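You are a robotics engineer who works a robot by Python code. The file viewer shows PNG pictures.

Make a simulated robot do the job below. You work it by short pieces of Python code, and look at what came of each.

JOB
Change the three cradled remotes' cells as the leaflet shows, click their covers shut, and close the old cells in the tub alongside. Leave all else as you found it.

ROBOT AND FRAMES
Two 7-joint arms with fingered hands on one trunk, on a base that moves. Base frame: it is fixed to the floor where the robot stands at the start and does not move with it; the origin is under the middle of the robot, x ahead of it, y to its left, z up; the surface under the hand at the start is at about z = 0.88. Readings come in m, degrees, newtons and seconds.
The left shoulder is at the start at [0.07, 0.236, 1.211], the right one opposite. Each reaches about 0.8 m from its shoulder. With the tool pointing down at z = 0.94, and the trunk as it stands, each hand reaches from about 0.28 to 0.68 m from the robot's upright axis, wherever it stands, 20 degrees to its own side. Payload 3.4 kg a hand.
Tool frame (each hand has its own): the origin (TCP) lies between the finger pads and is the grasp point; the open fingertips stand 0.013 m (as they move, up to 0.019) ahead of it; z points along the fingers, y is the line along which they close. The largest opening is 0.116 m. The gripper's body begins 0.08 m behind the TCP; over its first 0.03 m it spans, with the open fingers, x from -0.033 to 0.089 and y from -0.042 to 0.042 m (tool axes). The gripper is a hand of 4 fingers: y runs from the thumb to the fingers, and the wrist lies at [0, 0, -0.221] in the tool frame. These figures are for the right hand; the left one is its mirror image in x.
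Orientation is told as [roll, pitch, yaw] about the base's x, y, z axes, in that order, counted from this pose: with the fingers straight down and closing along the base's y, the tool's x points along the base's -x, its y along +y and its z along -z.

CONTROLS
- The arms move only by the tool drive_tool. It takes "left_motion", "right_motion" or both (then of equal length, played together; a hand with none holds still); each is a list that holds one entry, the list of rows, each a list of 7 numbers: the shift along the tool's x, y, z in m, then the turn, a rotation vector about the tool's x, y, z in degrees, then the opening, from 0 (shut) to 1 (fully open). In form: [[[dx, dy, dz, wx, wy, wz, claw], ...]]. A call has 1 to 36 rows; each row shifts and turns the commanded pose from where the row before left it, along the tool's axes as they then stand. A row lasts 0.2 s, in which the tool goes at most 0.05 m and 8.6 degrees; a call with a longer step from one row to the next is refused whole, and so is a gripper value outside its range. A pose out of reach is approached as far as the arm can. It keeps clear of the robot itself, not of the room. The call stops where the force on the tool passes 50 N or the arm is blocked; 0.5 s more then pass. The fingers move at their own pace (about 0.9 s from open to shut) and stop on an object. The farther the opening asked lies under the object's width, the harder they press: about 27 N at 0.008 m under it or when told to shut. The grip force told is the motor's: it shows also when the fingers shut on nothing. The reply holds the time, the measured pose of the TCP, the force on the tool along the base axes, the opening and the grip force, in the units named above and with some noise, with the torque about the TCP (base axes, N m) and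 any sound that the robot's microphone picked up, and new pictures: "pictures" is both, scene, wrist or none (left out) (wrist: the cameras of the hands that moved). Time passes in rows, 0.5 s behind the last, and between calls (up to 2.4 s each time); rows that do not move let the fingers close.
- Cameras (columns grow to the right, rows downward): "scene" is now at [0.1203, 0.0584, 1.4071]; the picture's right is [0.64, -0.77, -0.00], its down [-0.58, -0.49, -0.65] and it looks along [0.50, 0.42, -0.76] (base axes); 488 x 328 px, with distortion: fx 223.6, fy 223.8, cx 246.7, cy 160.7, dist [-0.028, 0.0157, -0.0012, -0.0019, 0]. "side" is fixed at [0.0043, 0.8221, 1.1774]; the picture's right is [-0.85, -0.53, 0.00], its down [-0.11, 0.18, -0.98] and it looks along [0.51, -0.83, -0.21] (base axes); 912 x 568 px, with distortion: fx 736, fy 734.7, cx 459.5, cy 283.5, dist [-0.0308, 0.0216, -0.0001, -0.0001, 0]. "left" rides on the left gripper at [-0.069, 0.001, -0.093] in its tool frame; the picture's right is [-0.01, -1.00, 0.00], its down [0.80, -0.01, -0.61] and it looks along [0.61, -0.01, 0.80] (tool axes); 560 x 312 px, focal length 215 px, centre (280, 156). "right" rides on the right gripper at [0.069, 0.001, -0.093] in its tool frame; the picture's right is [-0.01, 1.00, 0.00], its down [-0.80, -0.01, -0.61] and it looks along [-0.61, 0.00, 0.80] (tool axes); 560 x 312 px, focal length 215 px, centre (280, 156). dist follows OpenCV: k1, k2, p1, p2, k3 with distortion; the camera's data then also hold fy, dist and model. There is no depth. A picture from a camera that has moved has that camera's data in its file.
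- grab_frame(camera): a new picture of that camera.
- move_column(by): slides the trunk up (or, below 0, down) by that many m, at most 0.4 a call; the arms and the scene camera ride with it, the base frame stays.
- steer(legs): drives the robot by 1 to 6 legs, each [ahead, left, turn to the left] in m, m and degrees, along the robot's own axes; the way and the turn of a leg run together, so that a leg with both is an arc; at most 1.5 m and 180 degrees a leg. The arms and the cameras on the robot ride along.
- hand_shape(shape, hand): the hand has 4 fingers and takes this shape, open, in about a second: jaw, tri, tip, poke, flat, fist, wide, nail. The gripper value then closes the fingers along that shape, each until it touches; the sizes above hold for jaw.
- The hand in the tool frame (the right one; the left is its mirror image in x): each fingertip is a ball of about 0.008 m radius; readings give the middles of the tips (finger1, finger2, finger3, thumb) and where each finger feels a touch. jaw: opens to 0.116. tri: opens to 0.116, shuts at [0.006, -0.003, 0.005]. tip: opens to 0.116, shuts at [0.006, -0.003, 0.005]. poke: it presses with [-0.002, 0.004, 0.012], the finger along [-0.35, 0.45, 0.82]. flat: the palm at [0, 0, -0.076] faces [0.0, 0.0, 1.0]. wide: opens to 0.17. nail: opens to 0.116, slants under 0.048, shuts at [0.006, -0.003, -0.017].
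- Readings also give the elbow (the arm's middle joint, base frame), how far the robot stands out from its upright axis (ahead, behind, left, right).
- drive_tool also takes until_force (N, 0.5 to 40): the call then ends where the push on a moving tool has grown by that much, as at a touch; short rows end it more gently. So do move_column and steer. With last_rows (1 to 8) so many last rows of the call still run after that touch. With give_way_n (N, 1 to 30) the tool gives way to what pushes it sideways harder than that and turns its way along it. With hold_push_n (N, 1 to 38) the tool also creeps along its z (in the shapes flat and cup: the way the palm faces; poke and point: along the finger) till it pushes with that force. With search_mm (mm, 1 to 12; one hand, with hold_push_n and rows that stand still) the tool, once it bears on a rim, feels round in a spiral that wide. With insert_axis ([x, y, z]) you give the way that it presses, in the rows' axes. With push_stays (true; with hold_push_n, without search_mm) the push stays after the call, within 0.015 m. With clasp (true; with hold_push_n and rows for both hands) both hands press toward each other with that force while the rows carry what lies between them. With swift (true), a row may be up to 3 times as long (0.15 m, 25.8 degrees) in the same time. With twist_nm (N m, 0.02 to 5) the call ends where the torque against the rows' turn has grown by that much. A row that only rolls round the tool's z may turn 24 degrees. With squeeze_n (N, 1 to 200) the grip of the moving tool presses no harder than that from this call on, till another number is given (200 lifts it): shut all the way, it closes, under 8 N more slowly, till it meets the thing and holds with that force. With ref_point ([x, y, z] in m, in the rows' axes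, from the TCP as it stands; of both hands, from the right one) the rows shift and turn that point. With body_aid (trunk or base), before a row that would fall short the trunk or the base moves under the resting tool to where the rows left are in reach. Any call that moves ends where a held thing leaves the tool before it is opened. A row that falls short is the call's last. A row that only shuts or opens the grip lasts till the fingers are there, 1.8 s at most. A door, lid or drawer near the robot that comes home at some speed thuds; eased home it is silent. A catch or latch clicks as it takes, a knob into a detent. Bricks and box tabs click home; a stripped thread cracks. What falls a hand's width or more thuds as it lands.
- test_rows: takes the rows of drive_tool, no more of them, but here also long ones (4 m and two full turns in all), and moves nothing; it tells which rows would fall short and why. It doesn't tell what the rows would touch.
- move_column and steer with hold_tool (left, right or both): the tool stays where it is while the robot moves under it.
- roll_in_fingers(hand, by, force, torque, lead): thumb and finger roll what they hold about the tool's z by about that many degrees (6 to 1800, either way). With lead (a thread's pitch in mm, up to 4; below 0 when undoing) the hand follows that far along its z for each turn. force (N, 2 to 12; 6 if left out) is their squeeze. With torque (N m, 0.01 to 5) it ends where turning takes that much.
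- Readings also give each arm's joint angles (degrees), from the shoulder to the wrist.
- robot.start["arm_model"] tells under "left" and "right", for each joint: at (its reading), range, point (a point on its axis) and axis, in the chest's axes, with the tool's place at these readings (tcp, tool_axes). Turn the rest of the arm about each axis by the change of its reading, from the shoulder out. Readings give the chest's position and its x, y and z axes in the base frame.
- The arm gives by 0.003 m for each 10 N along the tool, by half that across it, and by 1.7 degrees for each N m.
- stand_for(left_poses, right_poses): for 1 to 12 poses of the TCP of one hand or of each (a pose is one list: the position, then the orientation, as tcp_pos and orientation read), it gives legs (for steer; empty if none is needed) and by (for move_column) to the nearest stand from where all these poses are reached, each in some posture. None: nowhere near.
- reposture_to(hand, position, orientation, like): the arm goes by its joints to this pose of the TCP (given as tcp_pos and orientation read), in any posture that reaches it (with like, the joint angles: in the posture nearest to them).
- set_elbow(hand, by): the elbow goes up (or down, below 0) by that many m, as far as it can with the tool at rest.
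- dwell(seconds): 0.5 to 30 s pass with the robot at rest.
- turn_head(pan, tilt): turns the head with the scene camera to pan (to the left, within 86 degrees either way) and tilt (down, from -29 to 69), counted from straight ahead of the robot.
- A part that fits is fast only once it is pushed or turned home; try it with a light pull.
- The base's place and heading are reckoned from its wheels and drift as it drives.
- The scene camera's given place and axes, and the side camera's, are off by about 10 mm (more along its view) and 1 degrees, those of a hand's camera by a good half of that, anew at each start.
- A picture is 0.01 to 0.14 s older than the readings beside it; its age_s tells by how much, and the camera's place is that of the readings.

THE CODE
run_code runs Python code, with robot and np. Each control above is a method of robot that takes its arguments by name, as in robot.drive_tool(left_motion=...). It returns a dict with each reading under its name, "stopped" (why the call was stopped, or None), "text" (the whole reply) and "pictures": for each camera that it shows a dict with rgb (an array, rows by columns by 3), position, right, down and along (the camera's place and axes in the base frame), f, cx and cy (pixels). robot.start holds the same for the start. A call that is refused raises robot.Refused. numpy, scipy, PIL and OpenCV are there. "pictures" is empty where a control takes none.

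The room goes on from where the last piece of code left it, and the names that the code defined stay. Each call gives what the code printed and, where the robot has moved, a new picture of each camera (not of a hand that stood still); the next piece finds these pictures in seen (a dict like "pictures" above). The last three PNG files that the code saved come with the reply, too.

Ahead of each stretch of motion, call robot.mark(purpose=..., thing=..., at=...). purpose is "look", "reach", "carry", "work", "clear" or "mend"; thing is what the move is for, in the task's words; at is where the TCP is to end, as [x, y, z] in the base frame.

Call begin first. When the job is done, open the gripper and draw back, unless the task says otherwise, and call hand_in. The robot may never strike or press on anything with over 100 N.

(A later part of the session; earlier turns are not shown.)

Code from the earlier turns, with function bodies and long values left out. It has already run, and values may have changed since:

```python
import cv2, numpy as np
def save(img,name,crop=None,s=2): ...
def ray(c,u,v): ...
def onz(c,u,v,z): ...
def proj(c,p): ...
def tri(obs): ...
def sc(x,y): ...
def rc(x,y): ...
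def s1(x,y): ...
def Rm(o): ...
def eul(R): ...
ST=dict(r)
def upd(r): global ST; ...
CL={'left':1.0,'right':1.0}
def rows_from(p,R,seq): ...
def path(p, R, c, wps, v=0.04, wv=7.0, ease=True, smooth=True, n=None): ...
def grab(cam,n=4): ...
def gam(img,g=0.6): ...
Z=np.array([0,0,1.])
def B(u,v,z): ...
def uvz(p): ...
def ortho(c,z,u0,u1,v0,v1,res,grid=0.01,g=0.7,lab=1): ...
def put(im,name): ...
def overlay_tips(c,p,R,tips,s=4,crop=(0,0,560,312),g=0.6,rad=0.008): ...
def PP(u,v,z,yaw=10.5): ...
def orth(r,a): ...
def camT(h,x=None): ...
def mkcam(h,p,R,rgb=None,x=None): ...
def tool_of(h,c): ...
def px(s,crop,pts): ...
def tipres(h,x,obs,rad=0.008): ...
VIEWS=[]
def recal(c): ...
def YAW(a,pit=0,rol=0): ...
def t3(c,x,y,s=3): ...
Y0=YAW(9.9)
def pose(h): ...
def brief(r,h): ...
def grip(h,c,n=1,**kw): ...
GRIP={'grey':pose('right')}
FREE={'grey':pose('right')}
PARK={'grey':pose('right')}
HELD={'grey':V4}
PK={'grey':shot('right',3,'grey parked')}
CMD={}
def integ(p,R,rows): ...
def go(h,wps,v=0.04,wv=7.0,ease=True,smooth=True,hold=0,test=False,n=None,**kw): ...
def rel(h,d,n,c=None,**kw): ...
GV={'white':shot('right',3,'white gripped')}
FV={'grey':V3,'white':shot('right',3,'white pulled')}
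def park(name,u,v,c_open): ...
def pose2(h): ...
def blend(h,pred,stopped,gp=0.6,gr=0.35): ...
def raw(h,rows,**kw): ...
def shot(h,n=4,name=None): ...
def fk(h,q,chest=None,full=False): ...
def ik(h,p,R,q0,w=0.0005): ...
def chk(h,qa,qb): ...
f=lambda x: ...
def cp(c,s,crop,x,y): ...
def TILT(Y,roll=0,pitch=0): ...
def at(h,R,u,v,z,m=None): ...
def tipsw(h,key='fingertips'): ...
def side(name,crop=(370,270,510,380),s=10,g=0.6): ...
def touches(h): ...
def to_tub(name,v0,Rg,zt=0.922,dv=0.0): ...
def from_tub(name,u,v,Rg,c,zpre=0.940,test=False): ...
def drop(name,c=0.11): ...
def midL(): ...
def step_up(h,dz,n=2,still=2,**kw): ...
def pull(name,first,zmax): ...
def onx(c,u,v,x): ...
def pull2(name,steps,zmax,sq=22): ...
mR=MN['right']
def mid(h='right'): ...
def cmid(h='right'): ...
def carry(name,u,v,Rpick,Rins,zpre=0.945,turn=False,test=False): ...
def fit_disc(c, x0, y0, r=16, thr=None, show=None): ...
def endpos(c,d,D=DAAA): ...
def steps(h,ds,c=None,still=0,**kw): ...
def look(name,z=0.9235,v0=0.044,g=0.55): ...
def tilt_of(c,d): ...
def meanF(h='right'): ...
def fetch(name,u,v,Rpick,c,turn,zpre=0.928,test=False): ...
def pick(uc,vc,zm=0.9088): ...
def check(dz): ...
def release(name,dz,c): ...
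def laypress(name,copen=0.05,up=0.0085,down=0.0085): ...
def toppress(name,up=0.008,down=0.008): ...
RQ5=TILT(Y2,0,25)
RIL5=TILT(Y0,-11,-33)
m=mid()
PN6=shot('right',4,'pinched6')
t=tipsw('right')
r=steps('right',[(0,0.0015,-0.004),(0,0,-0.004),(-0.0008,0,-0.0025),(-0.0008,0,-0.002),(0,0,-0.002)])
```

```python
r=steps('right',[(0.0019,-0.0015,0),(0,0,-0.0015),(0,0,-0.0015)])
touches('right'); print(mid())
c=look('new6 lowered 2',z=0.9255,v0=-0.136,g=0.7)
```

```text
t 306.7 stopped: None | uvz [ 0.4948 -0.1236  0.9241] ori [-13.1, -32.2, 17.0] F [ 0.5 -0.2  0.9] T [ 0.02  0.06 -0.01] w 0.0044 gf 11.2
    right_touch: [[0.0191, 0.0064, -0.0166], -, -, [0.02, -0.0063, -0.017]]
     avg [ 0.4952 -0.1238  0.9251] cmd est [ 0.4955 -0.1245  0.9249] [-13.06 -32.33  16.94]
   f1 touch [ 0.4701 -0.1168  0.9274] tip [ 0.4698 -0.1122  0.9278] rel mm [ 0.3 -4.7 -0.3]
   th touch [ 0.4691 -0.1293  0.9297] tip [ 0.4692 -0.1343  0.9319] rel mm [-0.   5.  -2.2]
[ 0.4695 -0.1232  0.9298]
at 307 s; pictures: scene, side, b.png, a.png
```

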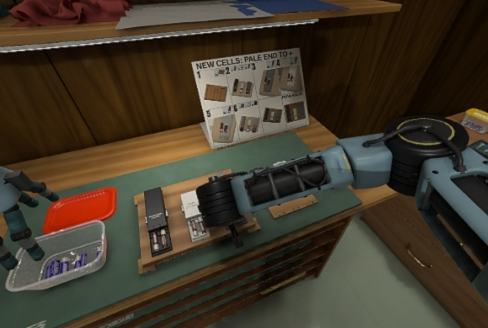

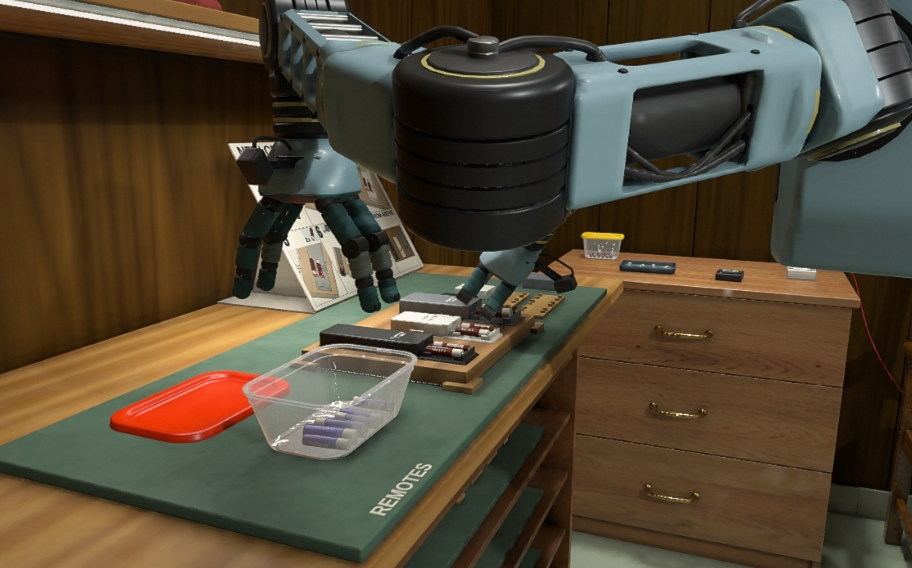

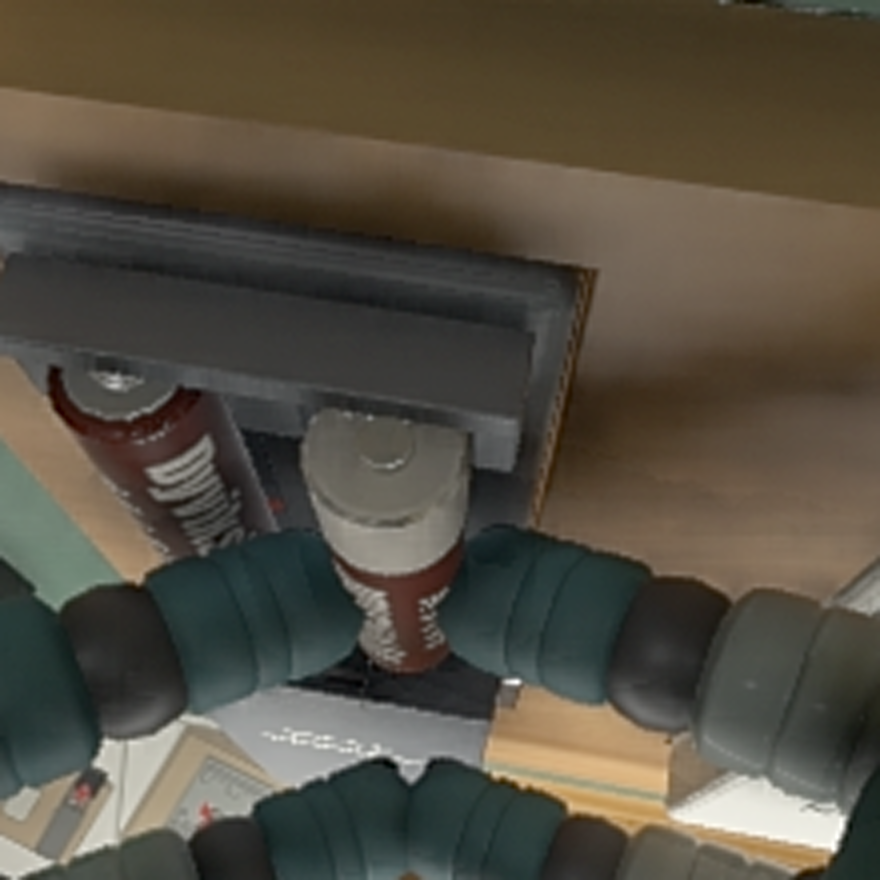

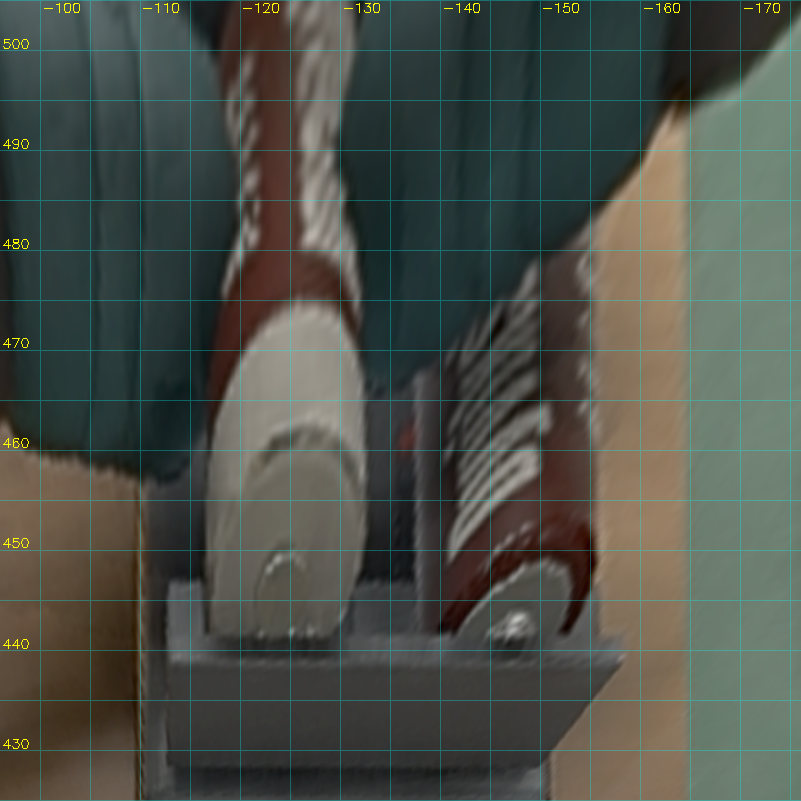

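```python
c=shot('right',10,'new6 zoom')
save(gam(c,0.55),'a.png',(215,80,315,150),11)
c0=[v for v in VIEWS if v['name']=='new6 lowered'][-1]
save(gam(c0,0.55),'b.png',(215,80,315,150),11)
save(gam(VIEWS[47],0.55),'s.png',(235,20,335,90),11)
print(uvz(c['position']),uvz(VIEWS[47]['position']))
```

```text
[ 0.3809 -0.112   0.9645] [ 0.3814 -0.1161  0.9771]
at 307 s; pictures: a.png, b.png, s.png
```

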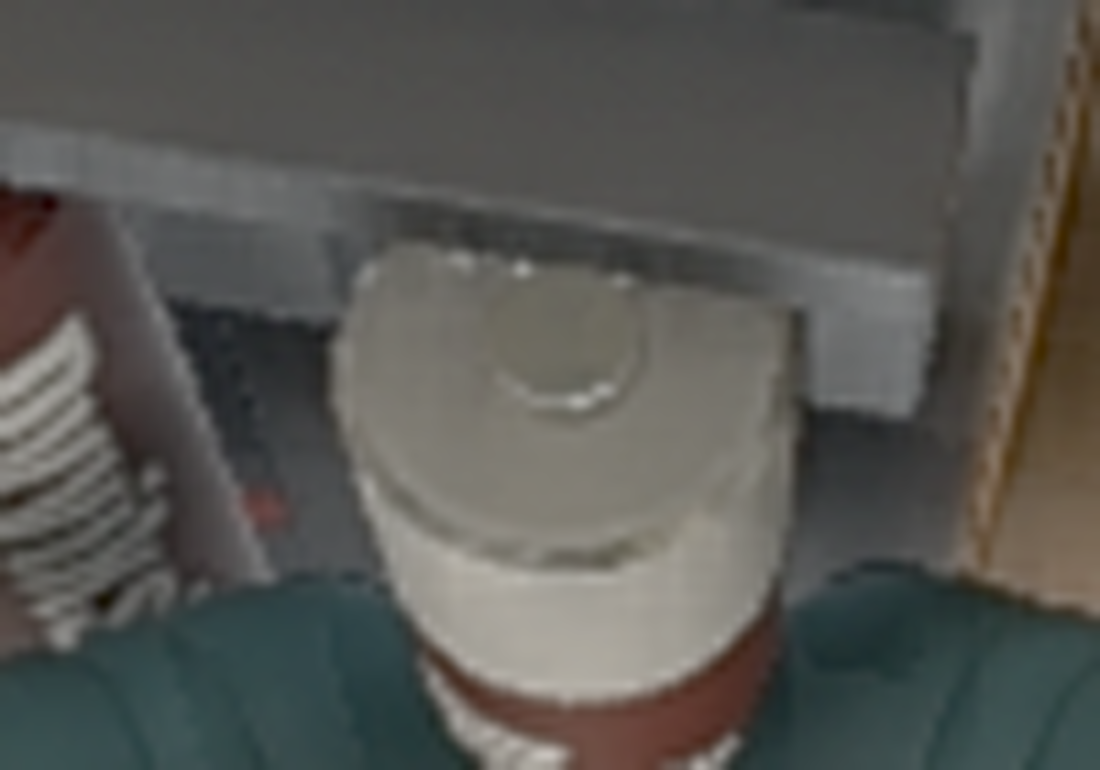

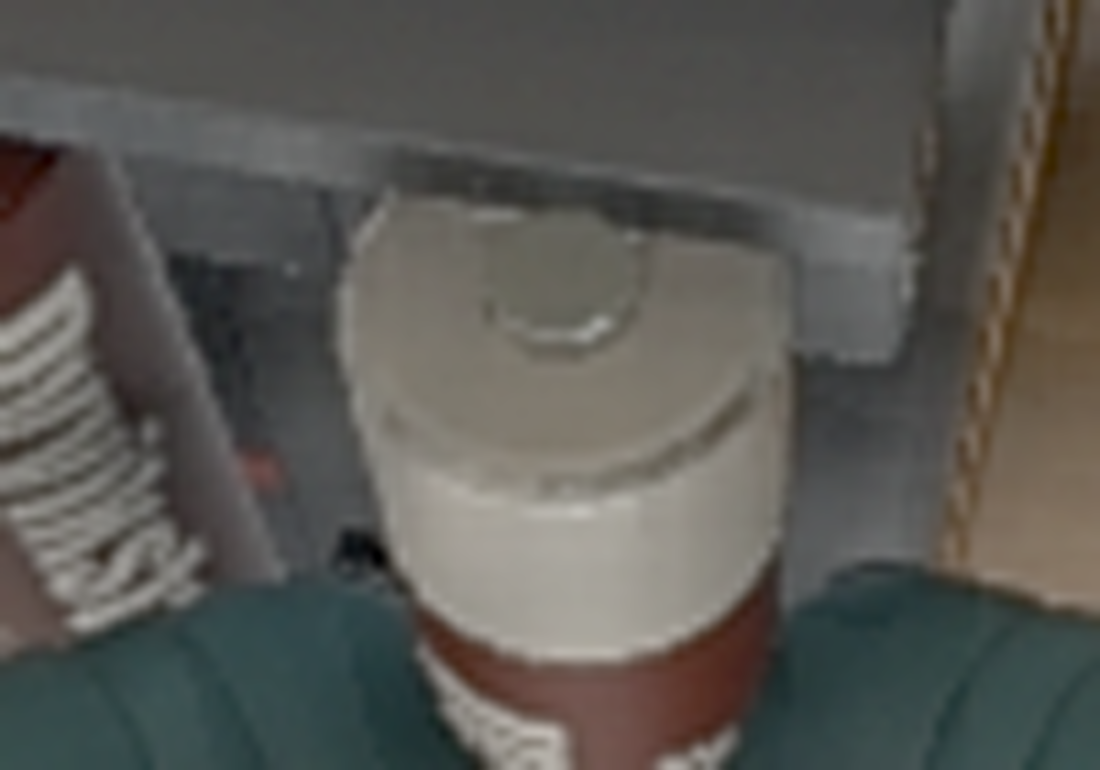

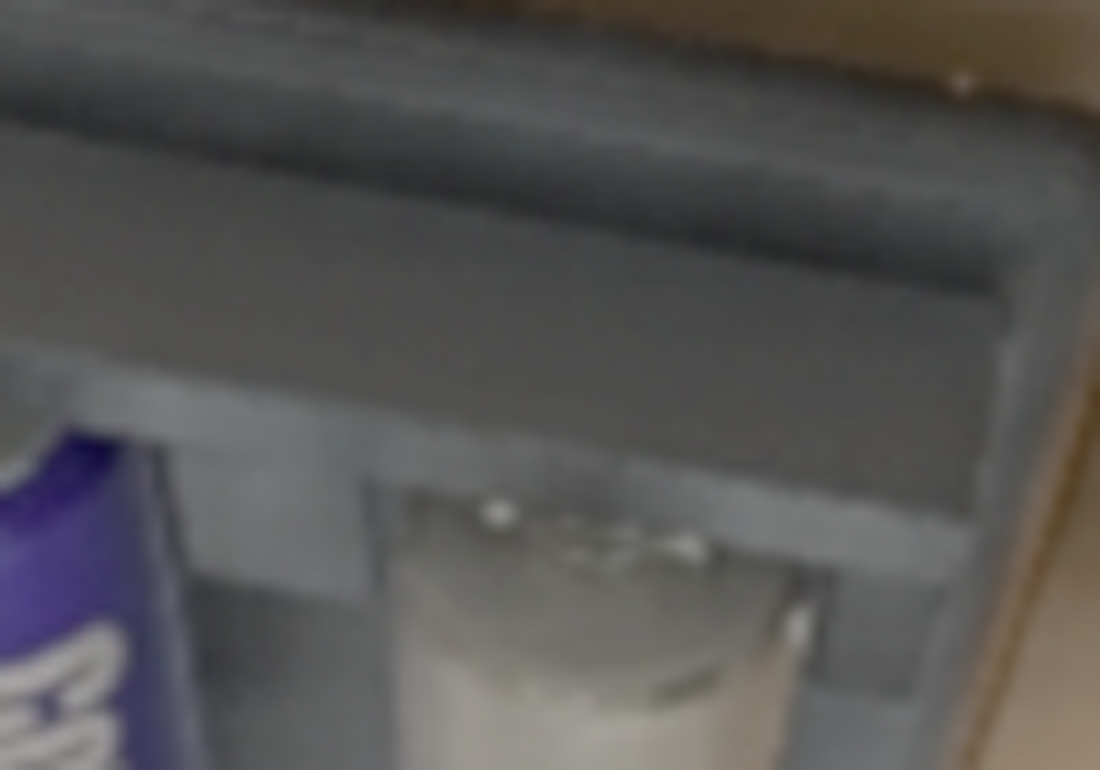

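```python
r=steps('right',[(0.0013,-0.0005,0),(0,0,-0.0012)])
touches('right'); print(mid())
c=shot('right',6,'new6 lowered 3')
save(gam(c,0.55),'a.png',(215,80,315,150),11)
```

```text
t 307.2 stopped: None | uvz [ 0.4961 -0.1242  0.9225] ori [-13.1, -32.2, 17.0] F [-0.3 -0.   0.7] T [-0.01 -0.03 -0.03] w 0.0044 gf 12.0
    right_touch: [[0.0207, 0.0058, -0.016], -, -, [0.0204, -0.0088, -0.0154]]
     avg [ 0.4957 -0.1249  0.9234] cmd est [ 0.4964 -0.125   0.9236] [-13.06 -32.29  16.95]
   f1 touch [ 0.4696 -0.1188  0.9245] tip [ 0.4703 -0.1133  0.9261] rel mm [-0.7 -5.5 -1.6]
   th touch [ 0.4702 -0.1332  0.9269] tip [ 0.4695 -0.1354  0.9311] rel mm [ 0.7  2.2 -4.2]
[ 0.4699 -0.1244  0.9286]
at 307 s; pictures: scene, side, a.png
```

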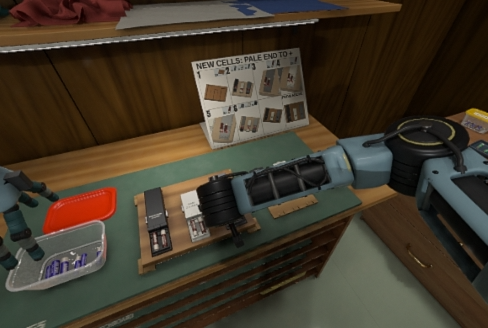

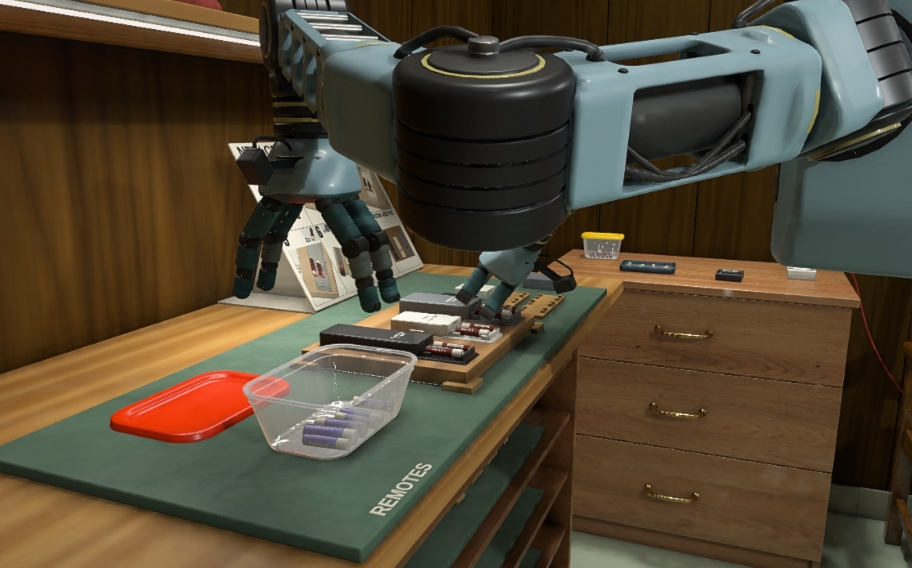

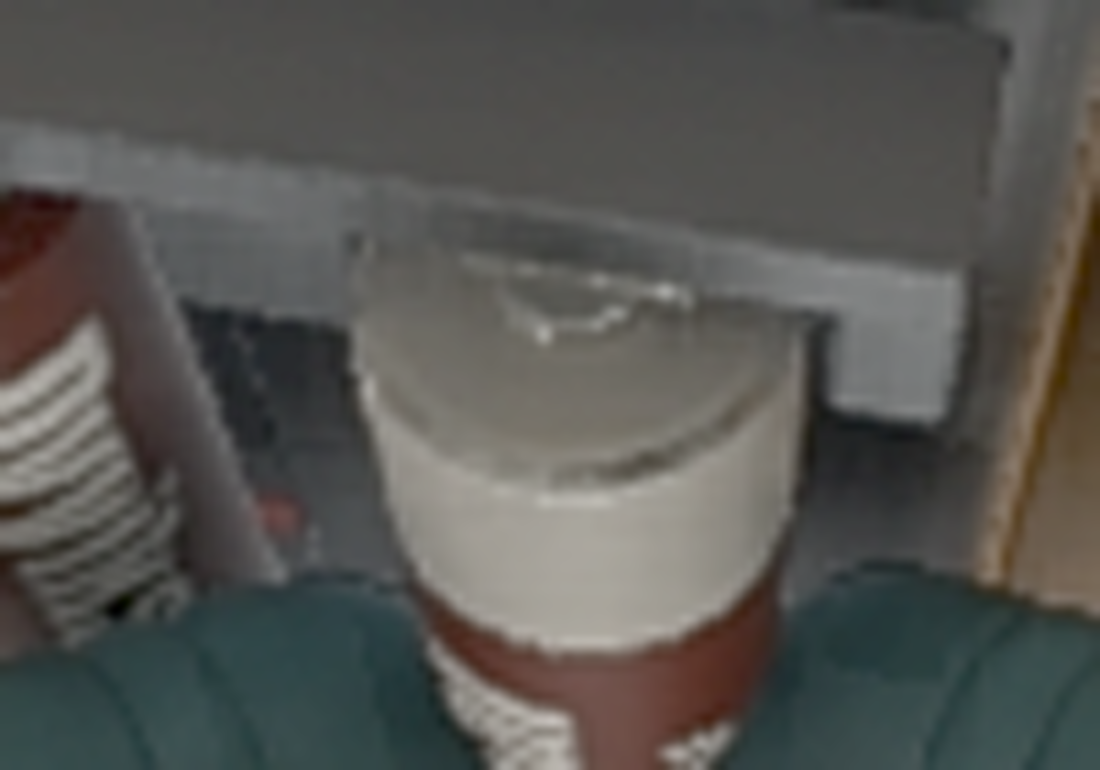

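```python
robot.mark(purpose='work',thing='new AA cell, grey remote left slot',at=(CMD['right'][0]+0.008*Z).tolist())
p,R=CMD['right']; S_=lambda *d:list(R.T@B(*d))+[0,0,0]
r=raw('right',[S_(0,0.0004,0)+[0.09],S_(0,0.0012,0.0008)+[0.125],S_(0,0.0003,0.004)+[0.125],S_(0,0,0.005)+[0.125],S_(0,0,0.005)+[0.125],S_(0,0,0)+[0]])
print(mid())
c=look('new6 free',z=0.9255,v0=-0.136,g=0.7)
```

```text
t 310.1 stopped: None | uvz [ 0.4952 -0.1235  0.9383] ori [-13.1, -32.4, 17.0] F [-0.4 -0.7 -0.5] T [ 0.01 -0.   -0.05] w 0.0002 gf 11.7
     avg [ 0.4954 -0.1239  0.9389] cmd est [ 0.496  -0.1234  0.9386] [-13.05 -32.32  16.94]
[ 0.4692 -0.1225  0.9433]
at 310 s; pictures: scene, right, side, b.png, a.png
```

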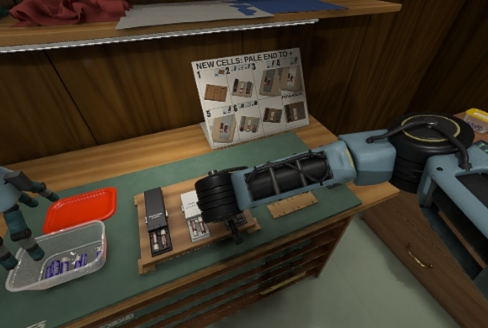

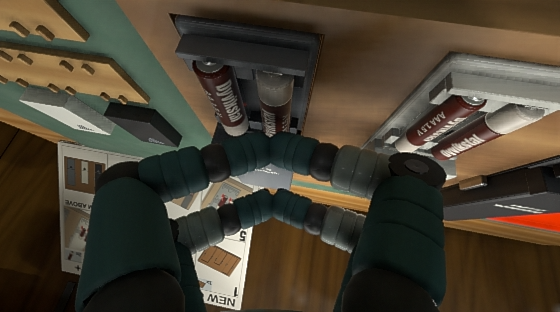

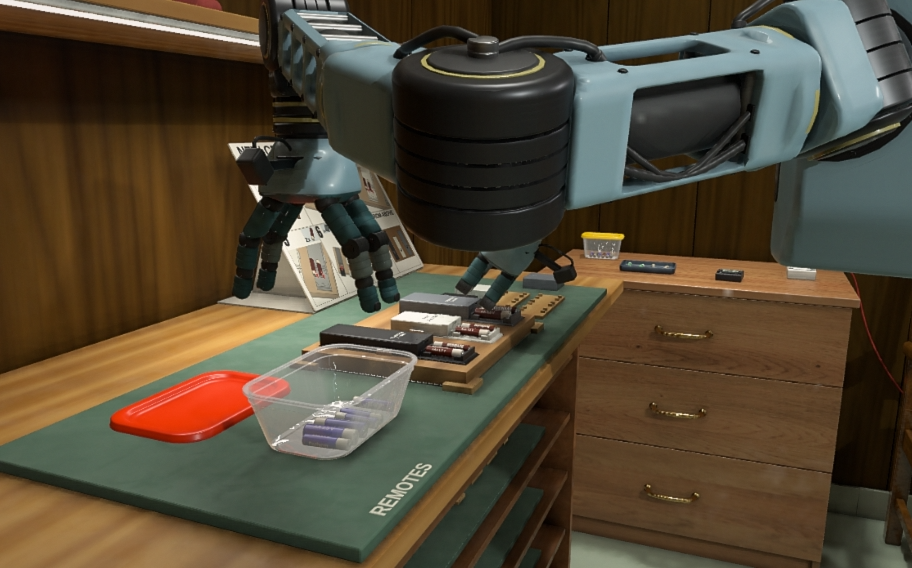

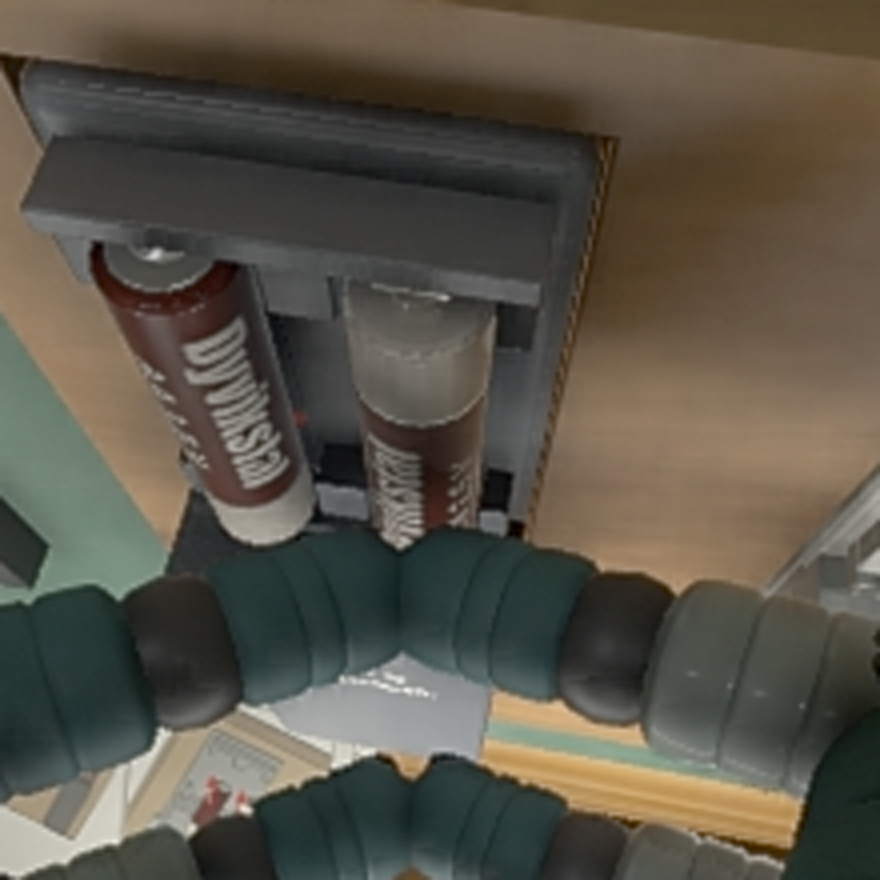

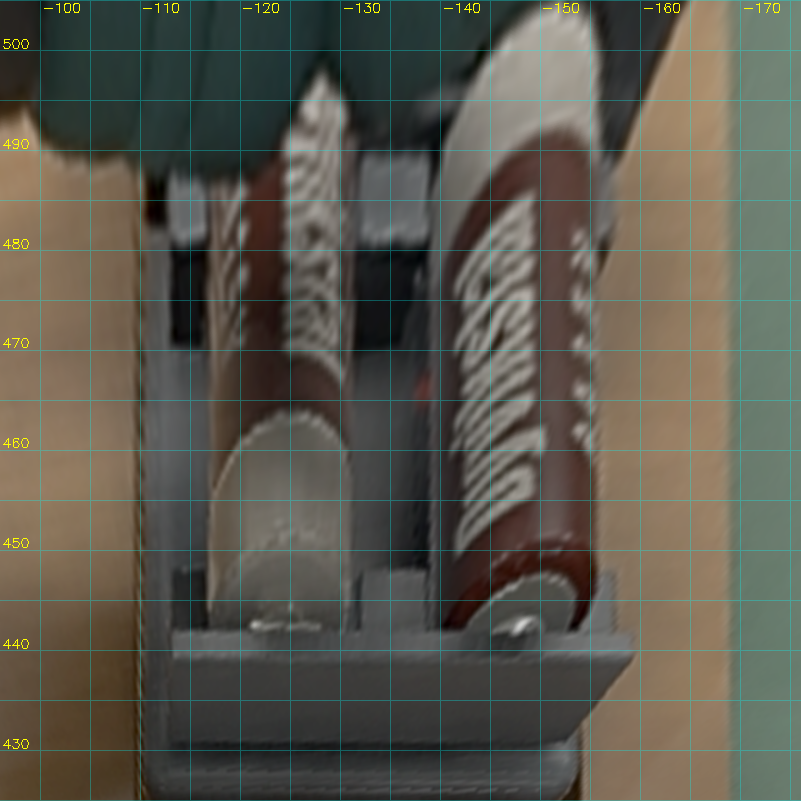

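```python
r=steps('right',[(0,0,-0.0025),(0,0,-0.002),(0,0,-0.0015),(0,0,-0.001)])
print(mid())
c=look('new6 top press',z=0.9255,v0=-0.136,g=0.7)
```

```text
t 311.2 stopped: None | uvz [ 0.4966 -0.1237  0.933 ] ori [-13.2, -32.4, 17.0] F [ 1.2 -1.3  6.9] T [ 0.03  0.17 -0.02] w 0.0002 gf 12.2
    heard: snap
     avg [ 0.4959 -0.1236  0.9341] cmd est [ 0.496  -0.1234  0.9316] [-13.05 -32.32  16.94]
[ 0.4698 -0.1226  0.939 ]
at 311 s; pictures: scene, right, side, b.png, a.png
```

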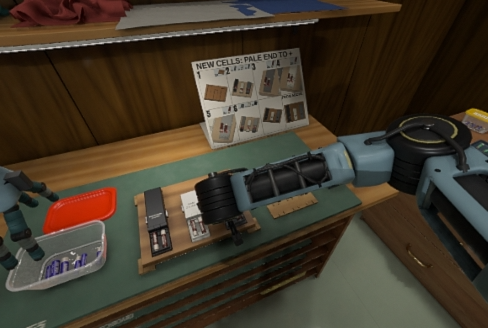

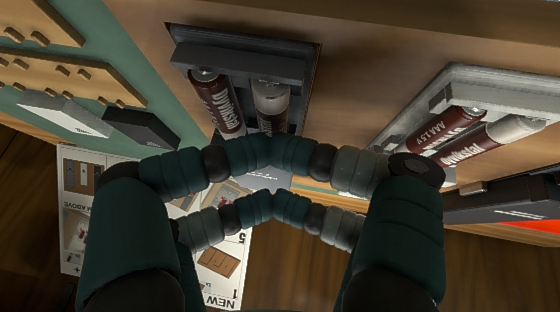

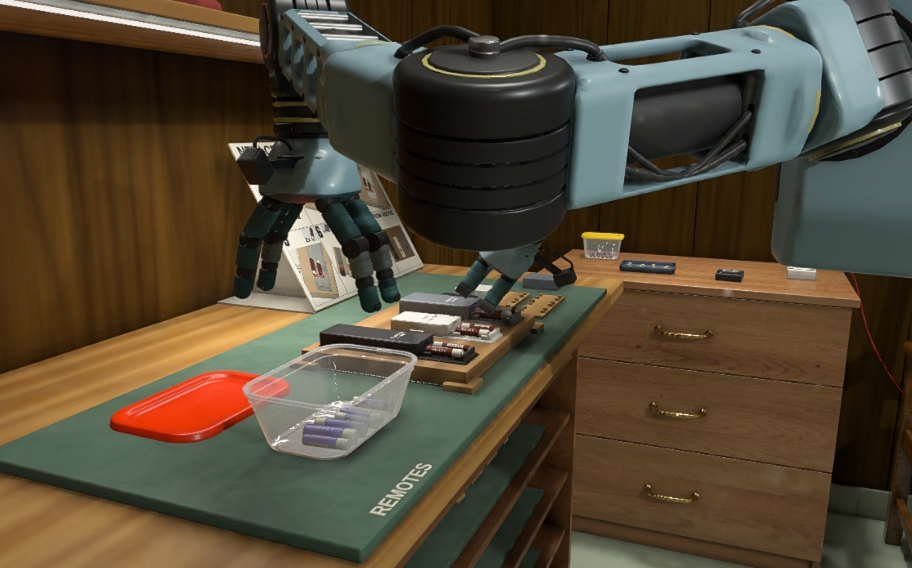

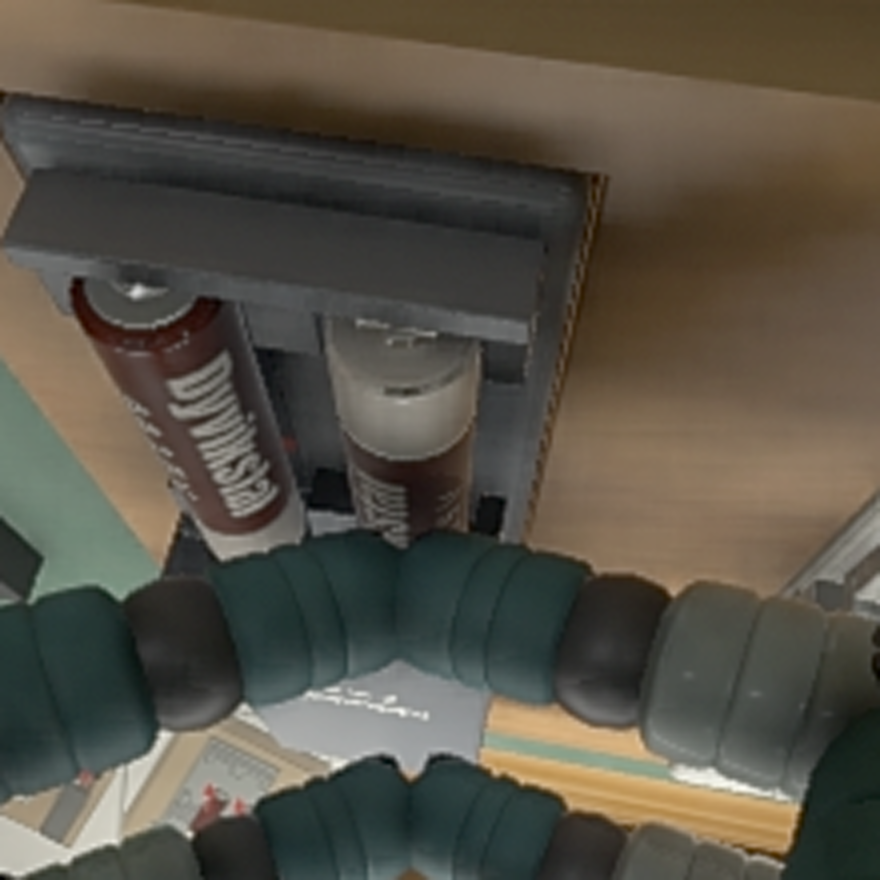

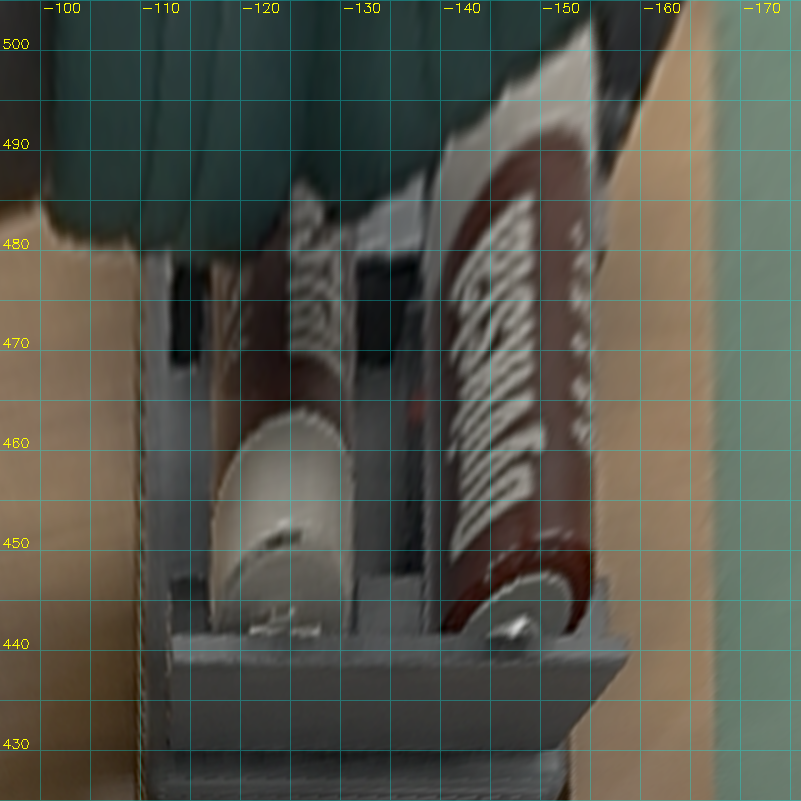

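```python
for k in ('black','white','grey'):
    for nm,D in (('GRIP',GRIP),('PARK',PARK),('FREE',FREE)):
        try:
            x=D[k]; print(k,nm,uvz(x[0]),eul(x[1]).round(2))
        except Exception as e: print(k,nm,'?',e)
print(GV.keys(),FV.keys(),HELD.keys(),PK.keys())
def tile(cs,crop,s,g=0.6,ncol=3):
    ims=[]
    for cc in cs:
        im=cv2.resize(np.ascontiguousarray(gam(cc,g)[crop[1]:crop[3],crop[0]:crop[2]]),None,fx=s,fy=s,interpolation=cv2.INTER_CUBIC); cv2.putText(im,str(cc.get('name')),(5,18),0,0.6,(255,255,0),1); ims.append(im)
    while len(ims)%ncol: ims.append(np.zeros_like(ims[0]))
    return np.vstack([np.hstack(ims[i:i+ncol]) for i in range(0,len(ims),ncol)])
put(tile([VIEWS[13],GV['black'],FV['black'],HELD['black'],PK['black'],VIEWS[3]],(140,0,420,220),2.2),'a.png')
put(tile([VIEWS[7],GV['white'],FV['white'],VIEWS[1],VIEWS[2],PK['grey']],(140,0,420,220),2.2,0.8),'b.png')
```

```text
black GRIP [0.4639 0.0452 0.9283] [-0.1  0.1  9.9]
black PARK [ 0.5795 -0.2649  0.9063] [-0.1  0.1  9.9]
black FREE [0.4507 0.0466 0.928 ] [-0.1  0.1  9.9]
white GRIP [ 0.467  -0.0447  0.9271] [ 0.1 -0.1 10. ]
white PARK [ 0.5792 -0.3467  0.905 ] [ 0.1 -0.1 10. ]
white FREE [ 0.4531 -0.0448  0.9272] [ 0.1 -0.2 10. ]
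grey GRIP [ 0.469  -0.1361  0.9269] [ 0.1  0.1 10.1]
grey PARK [ 0.4893 -0.4603  0.9053] [-0.   0.1 10.1]
grey FREE [ 0.4585 -0.1356  0.9279] [ 0.   0.  10.1]
dict_keys(['white', 'black']) dict_keys(['grey', 'white', 'black']) dict_keys(['grey', 'white', 'black']) dict_keys(['grey', 'white', 'black'])
at 311 s; pictures: a.png, b.png
```

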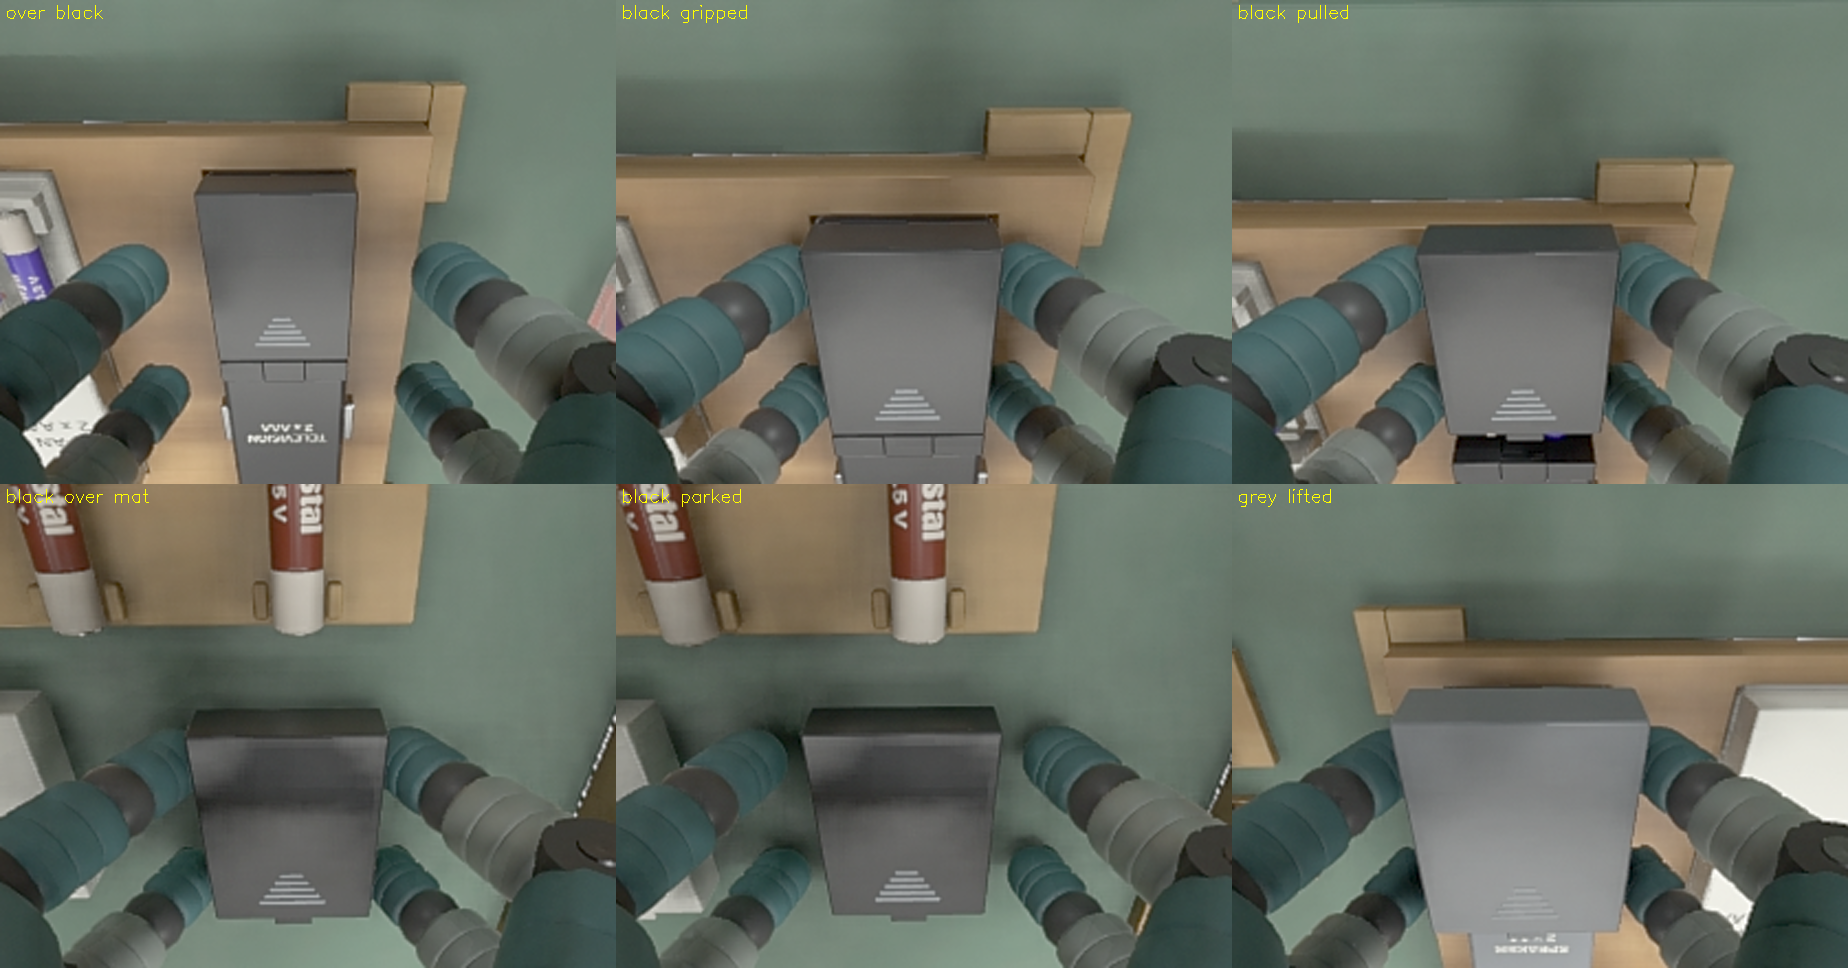

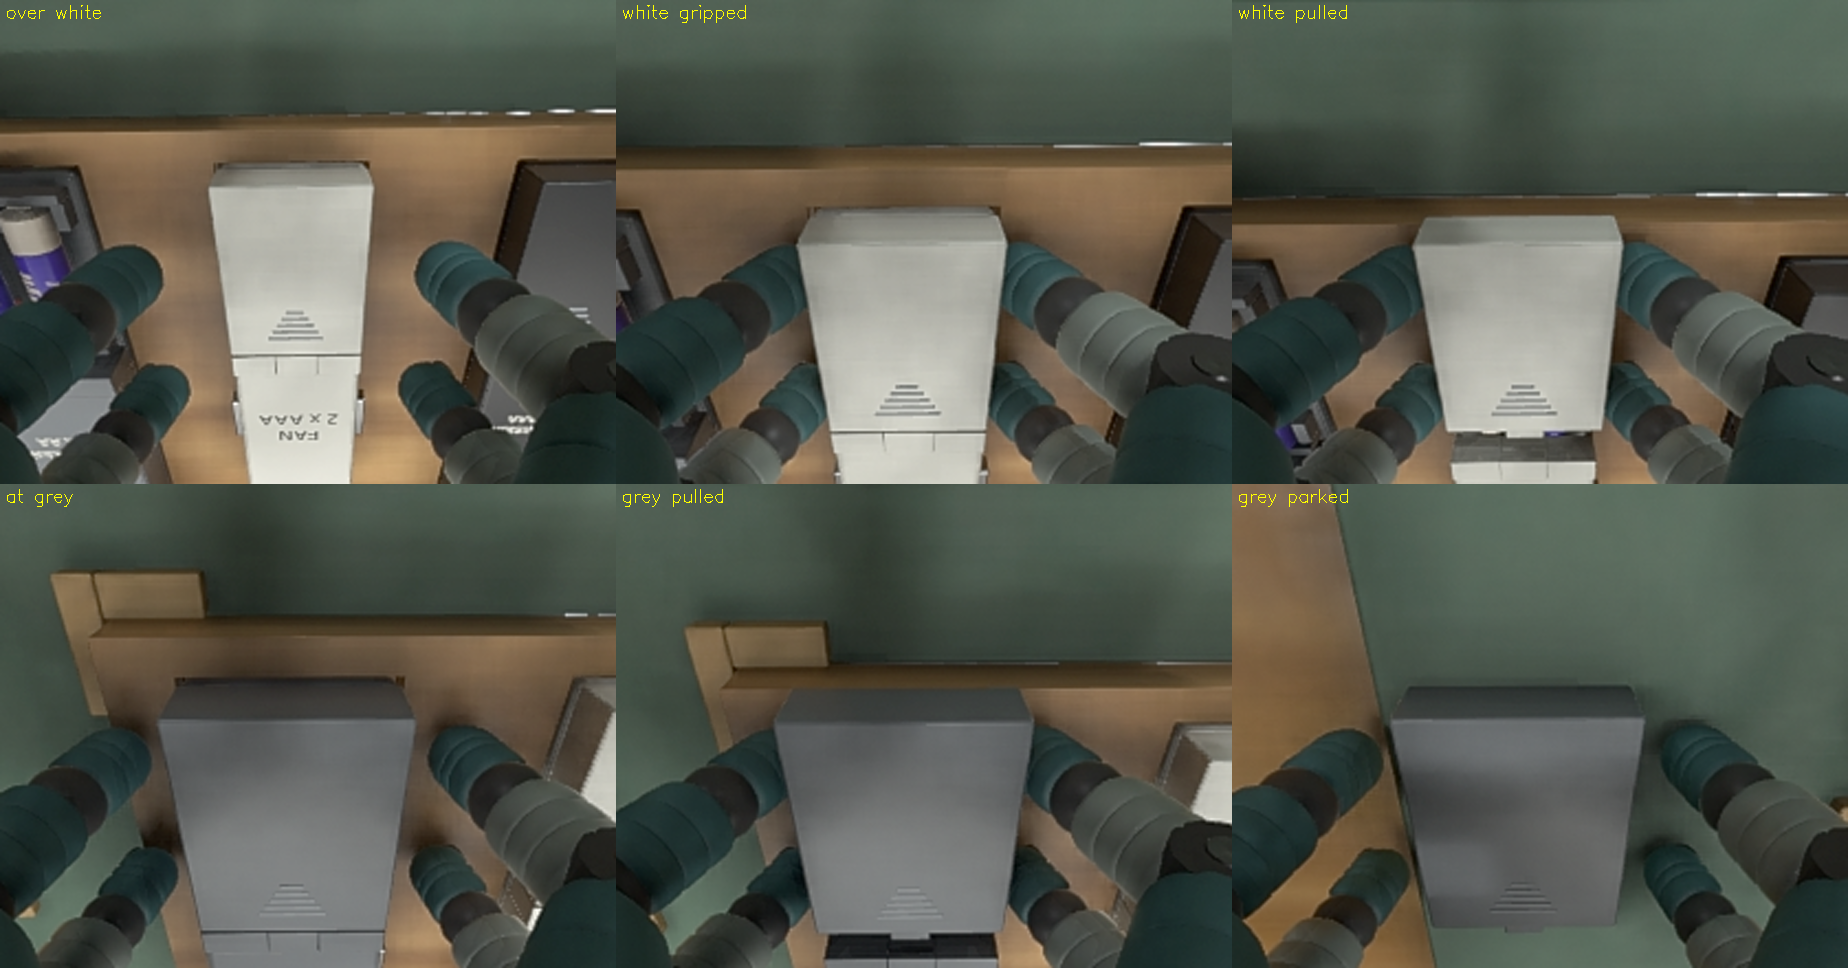

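```python
p=cmid(); R=CMD['right'][1]
w=[(at('right',R,p[0],p[1],p[2]+0.025,mR),R,0,0.02),(B(0.52,-0.17,0.972),TILT(Y0,-4,-16),0.5),(B(0.572,-0.258,0.962),Y0,1.0),(B(0.578,-0.2645,0.95),Y0,1.0,0.02)]
t=go('right',w,v=0.04,wv=7,test=True)
if 'every row' in t['text']:
    robot.mark(purpose='reach',thing='cover of the black remote',at=B(0.5795,-0.2649,0.9065).tolist())
    r=go('right',w,v=0.04,wv=7)
    upd(robot.hand_shape(shape='jaw',hand='right')); CL['right']=1.0; print([l for l in ST['text'].split('\n') if 'heard' in l or 'stop' in l])
    ST['right_p2']=pose2('right')
    c=shot('right',4,'over black cover'); save(gam(c,0.7),'b.png',None,2)
    put(np.hstack([ortho(cc,0.908,0.535,0.625,-0.305,-0.225,0.00012,0.005,0.6,2) for cc in (c,PK['black'])]),'a.png')
    S4=grab('scene',6); save(gam(S4,0.7),'s.png',(130,160,270,280),8)
```

```text
9 rows every row is in reach
right fingertips at the last pose, as now bent (base frame): [[0.595, -0.159, 0.969], [0.632, -0.153, 0.968], [0.634, -0.162, 0.968], [0.597, -0.169, 0.968]]
t 313.4 stopped: None | uvz [ 0.579  -0.266   0.9491] ori [0.4, 0.2, 10.0] F [-0.6  0.3  0. ] T [ 0.03 -0.02 -0.01] w 0.1157 gf 0.1
     avg [ 0.5787 -0.266   0.9498] cmd est [ 0.5785 -0.2656  0.9499] [0.14 0.08 9.95]
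[]
at 314 s; pictures: scene, right, side, b.png, a.png, s.png
```

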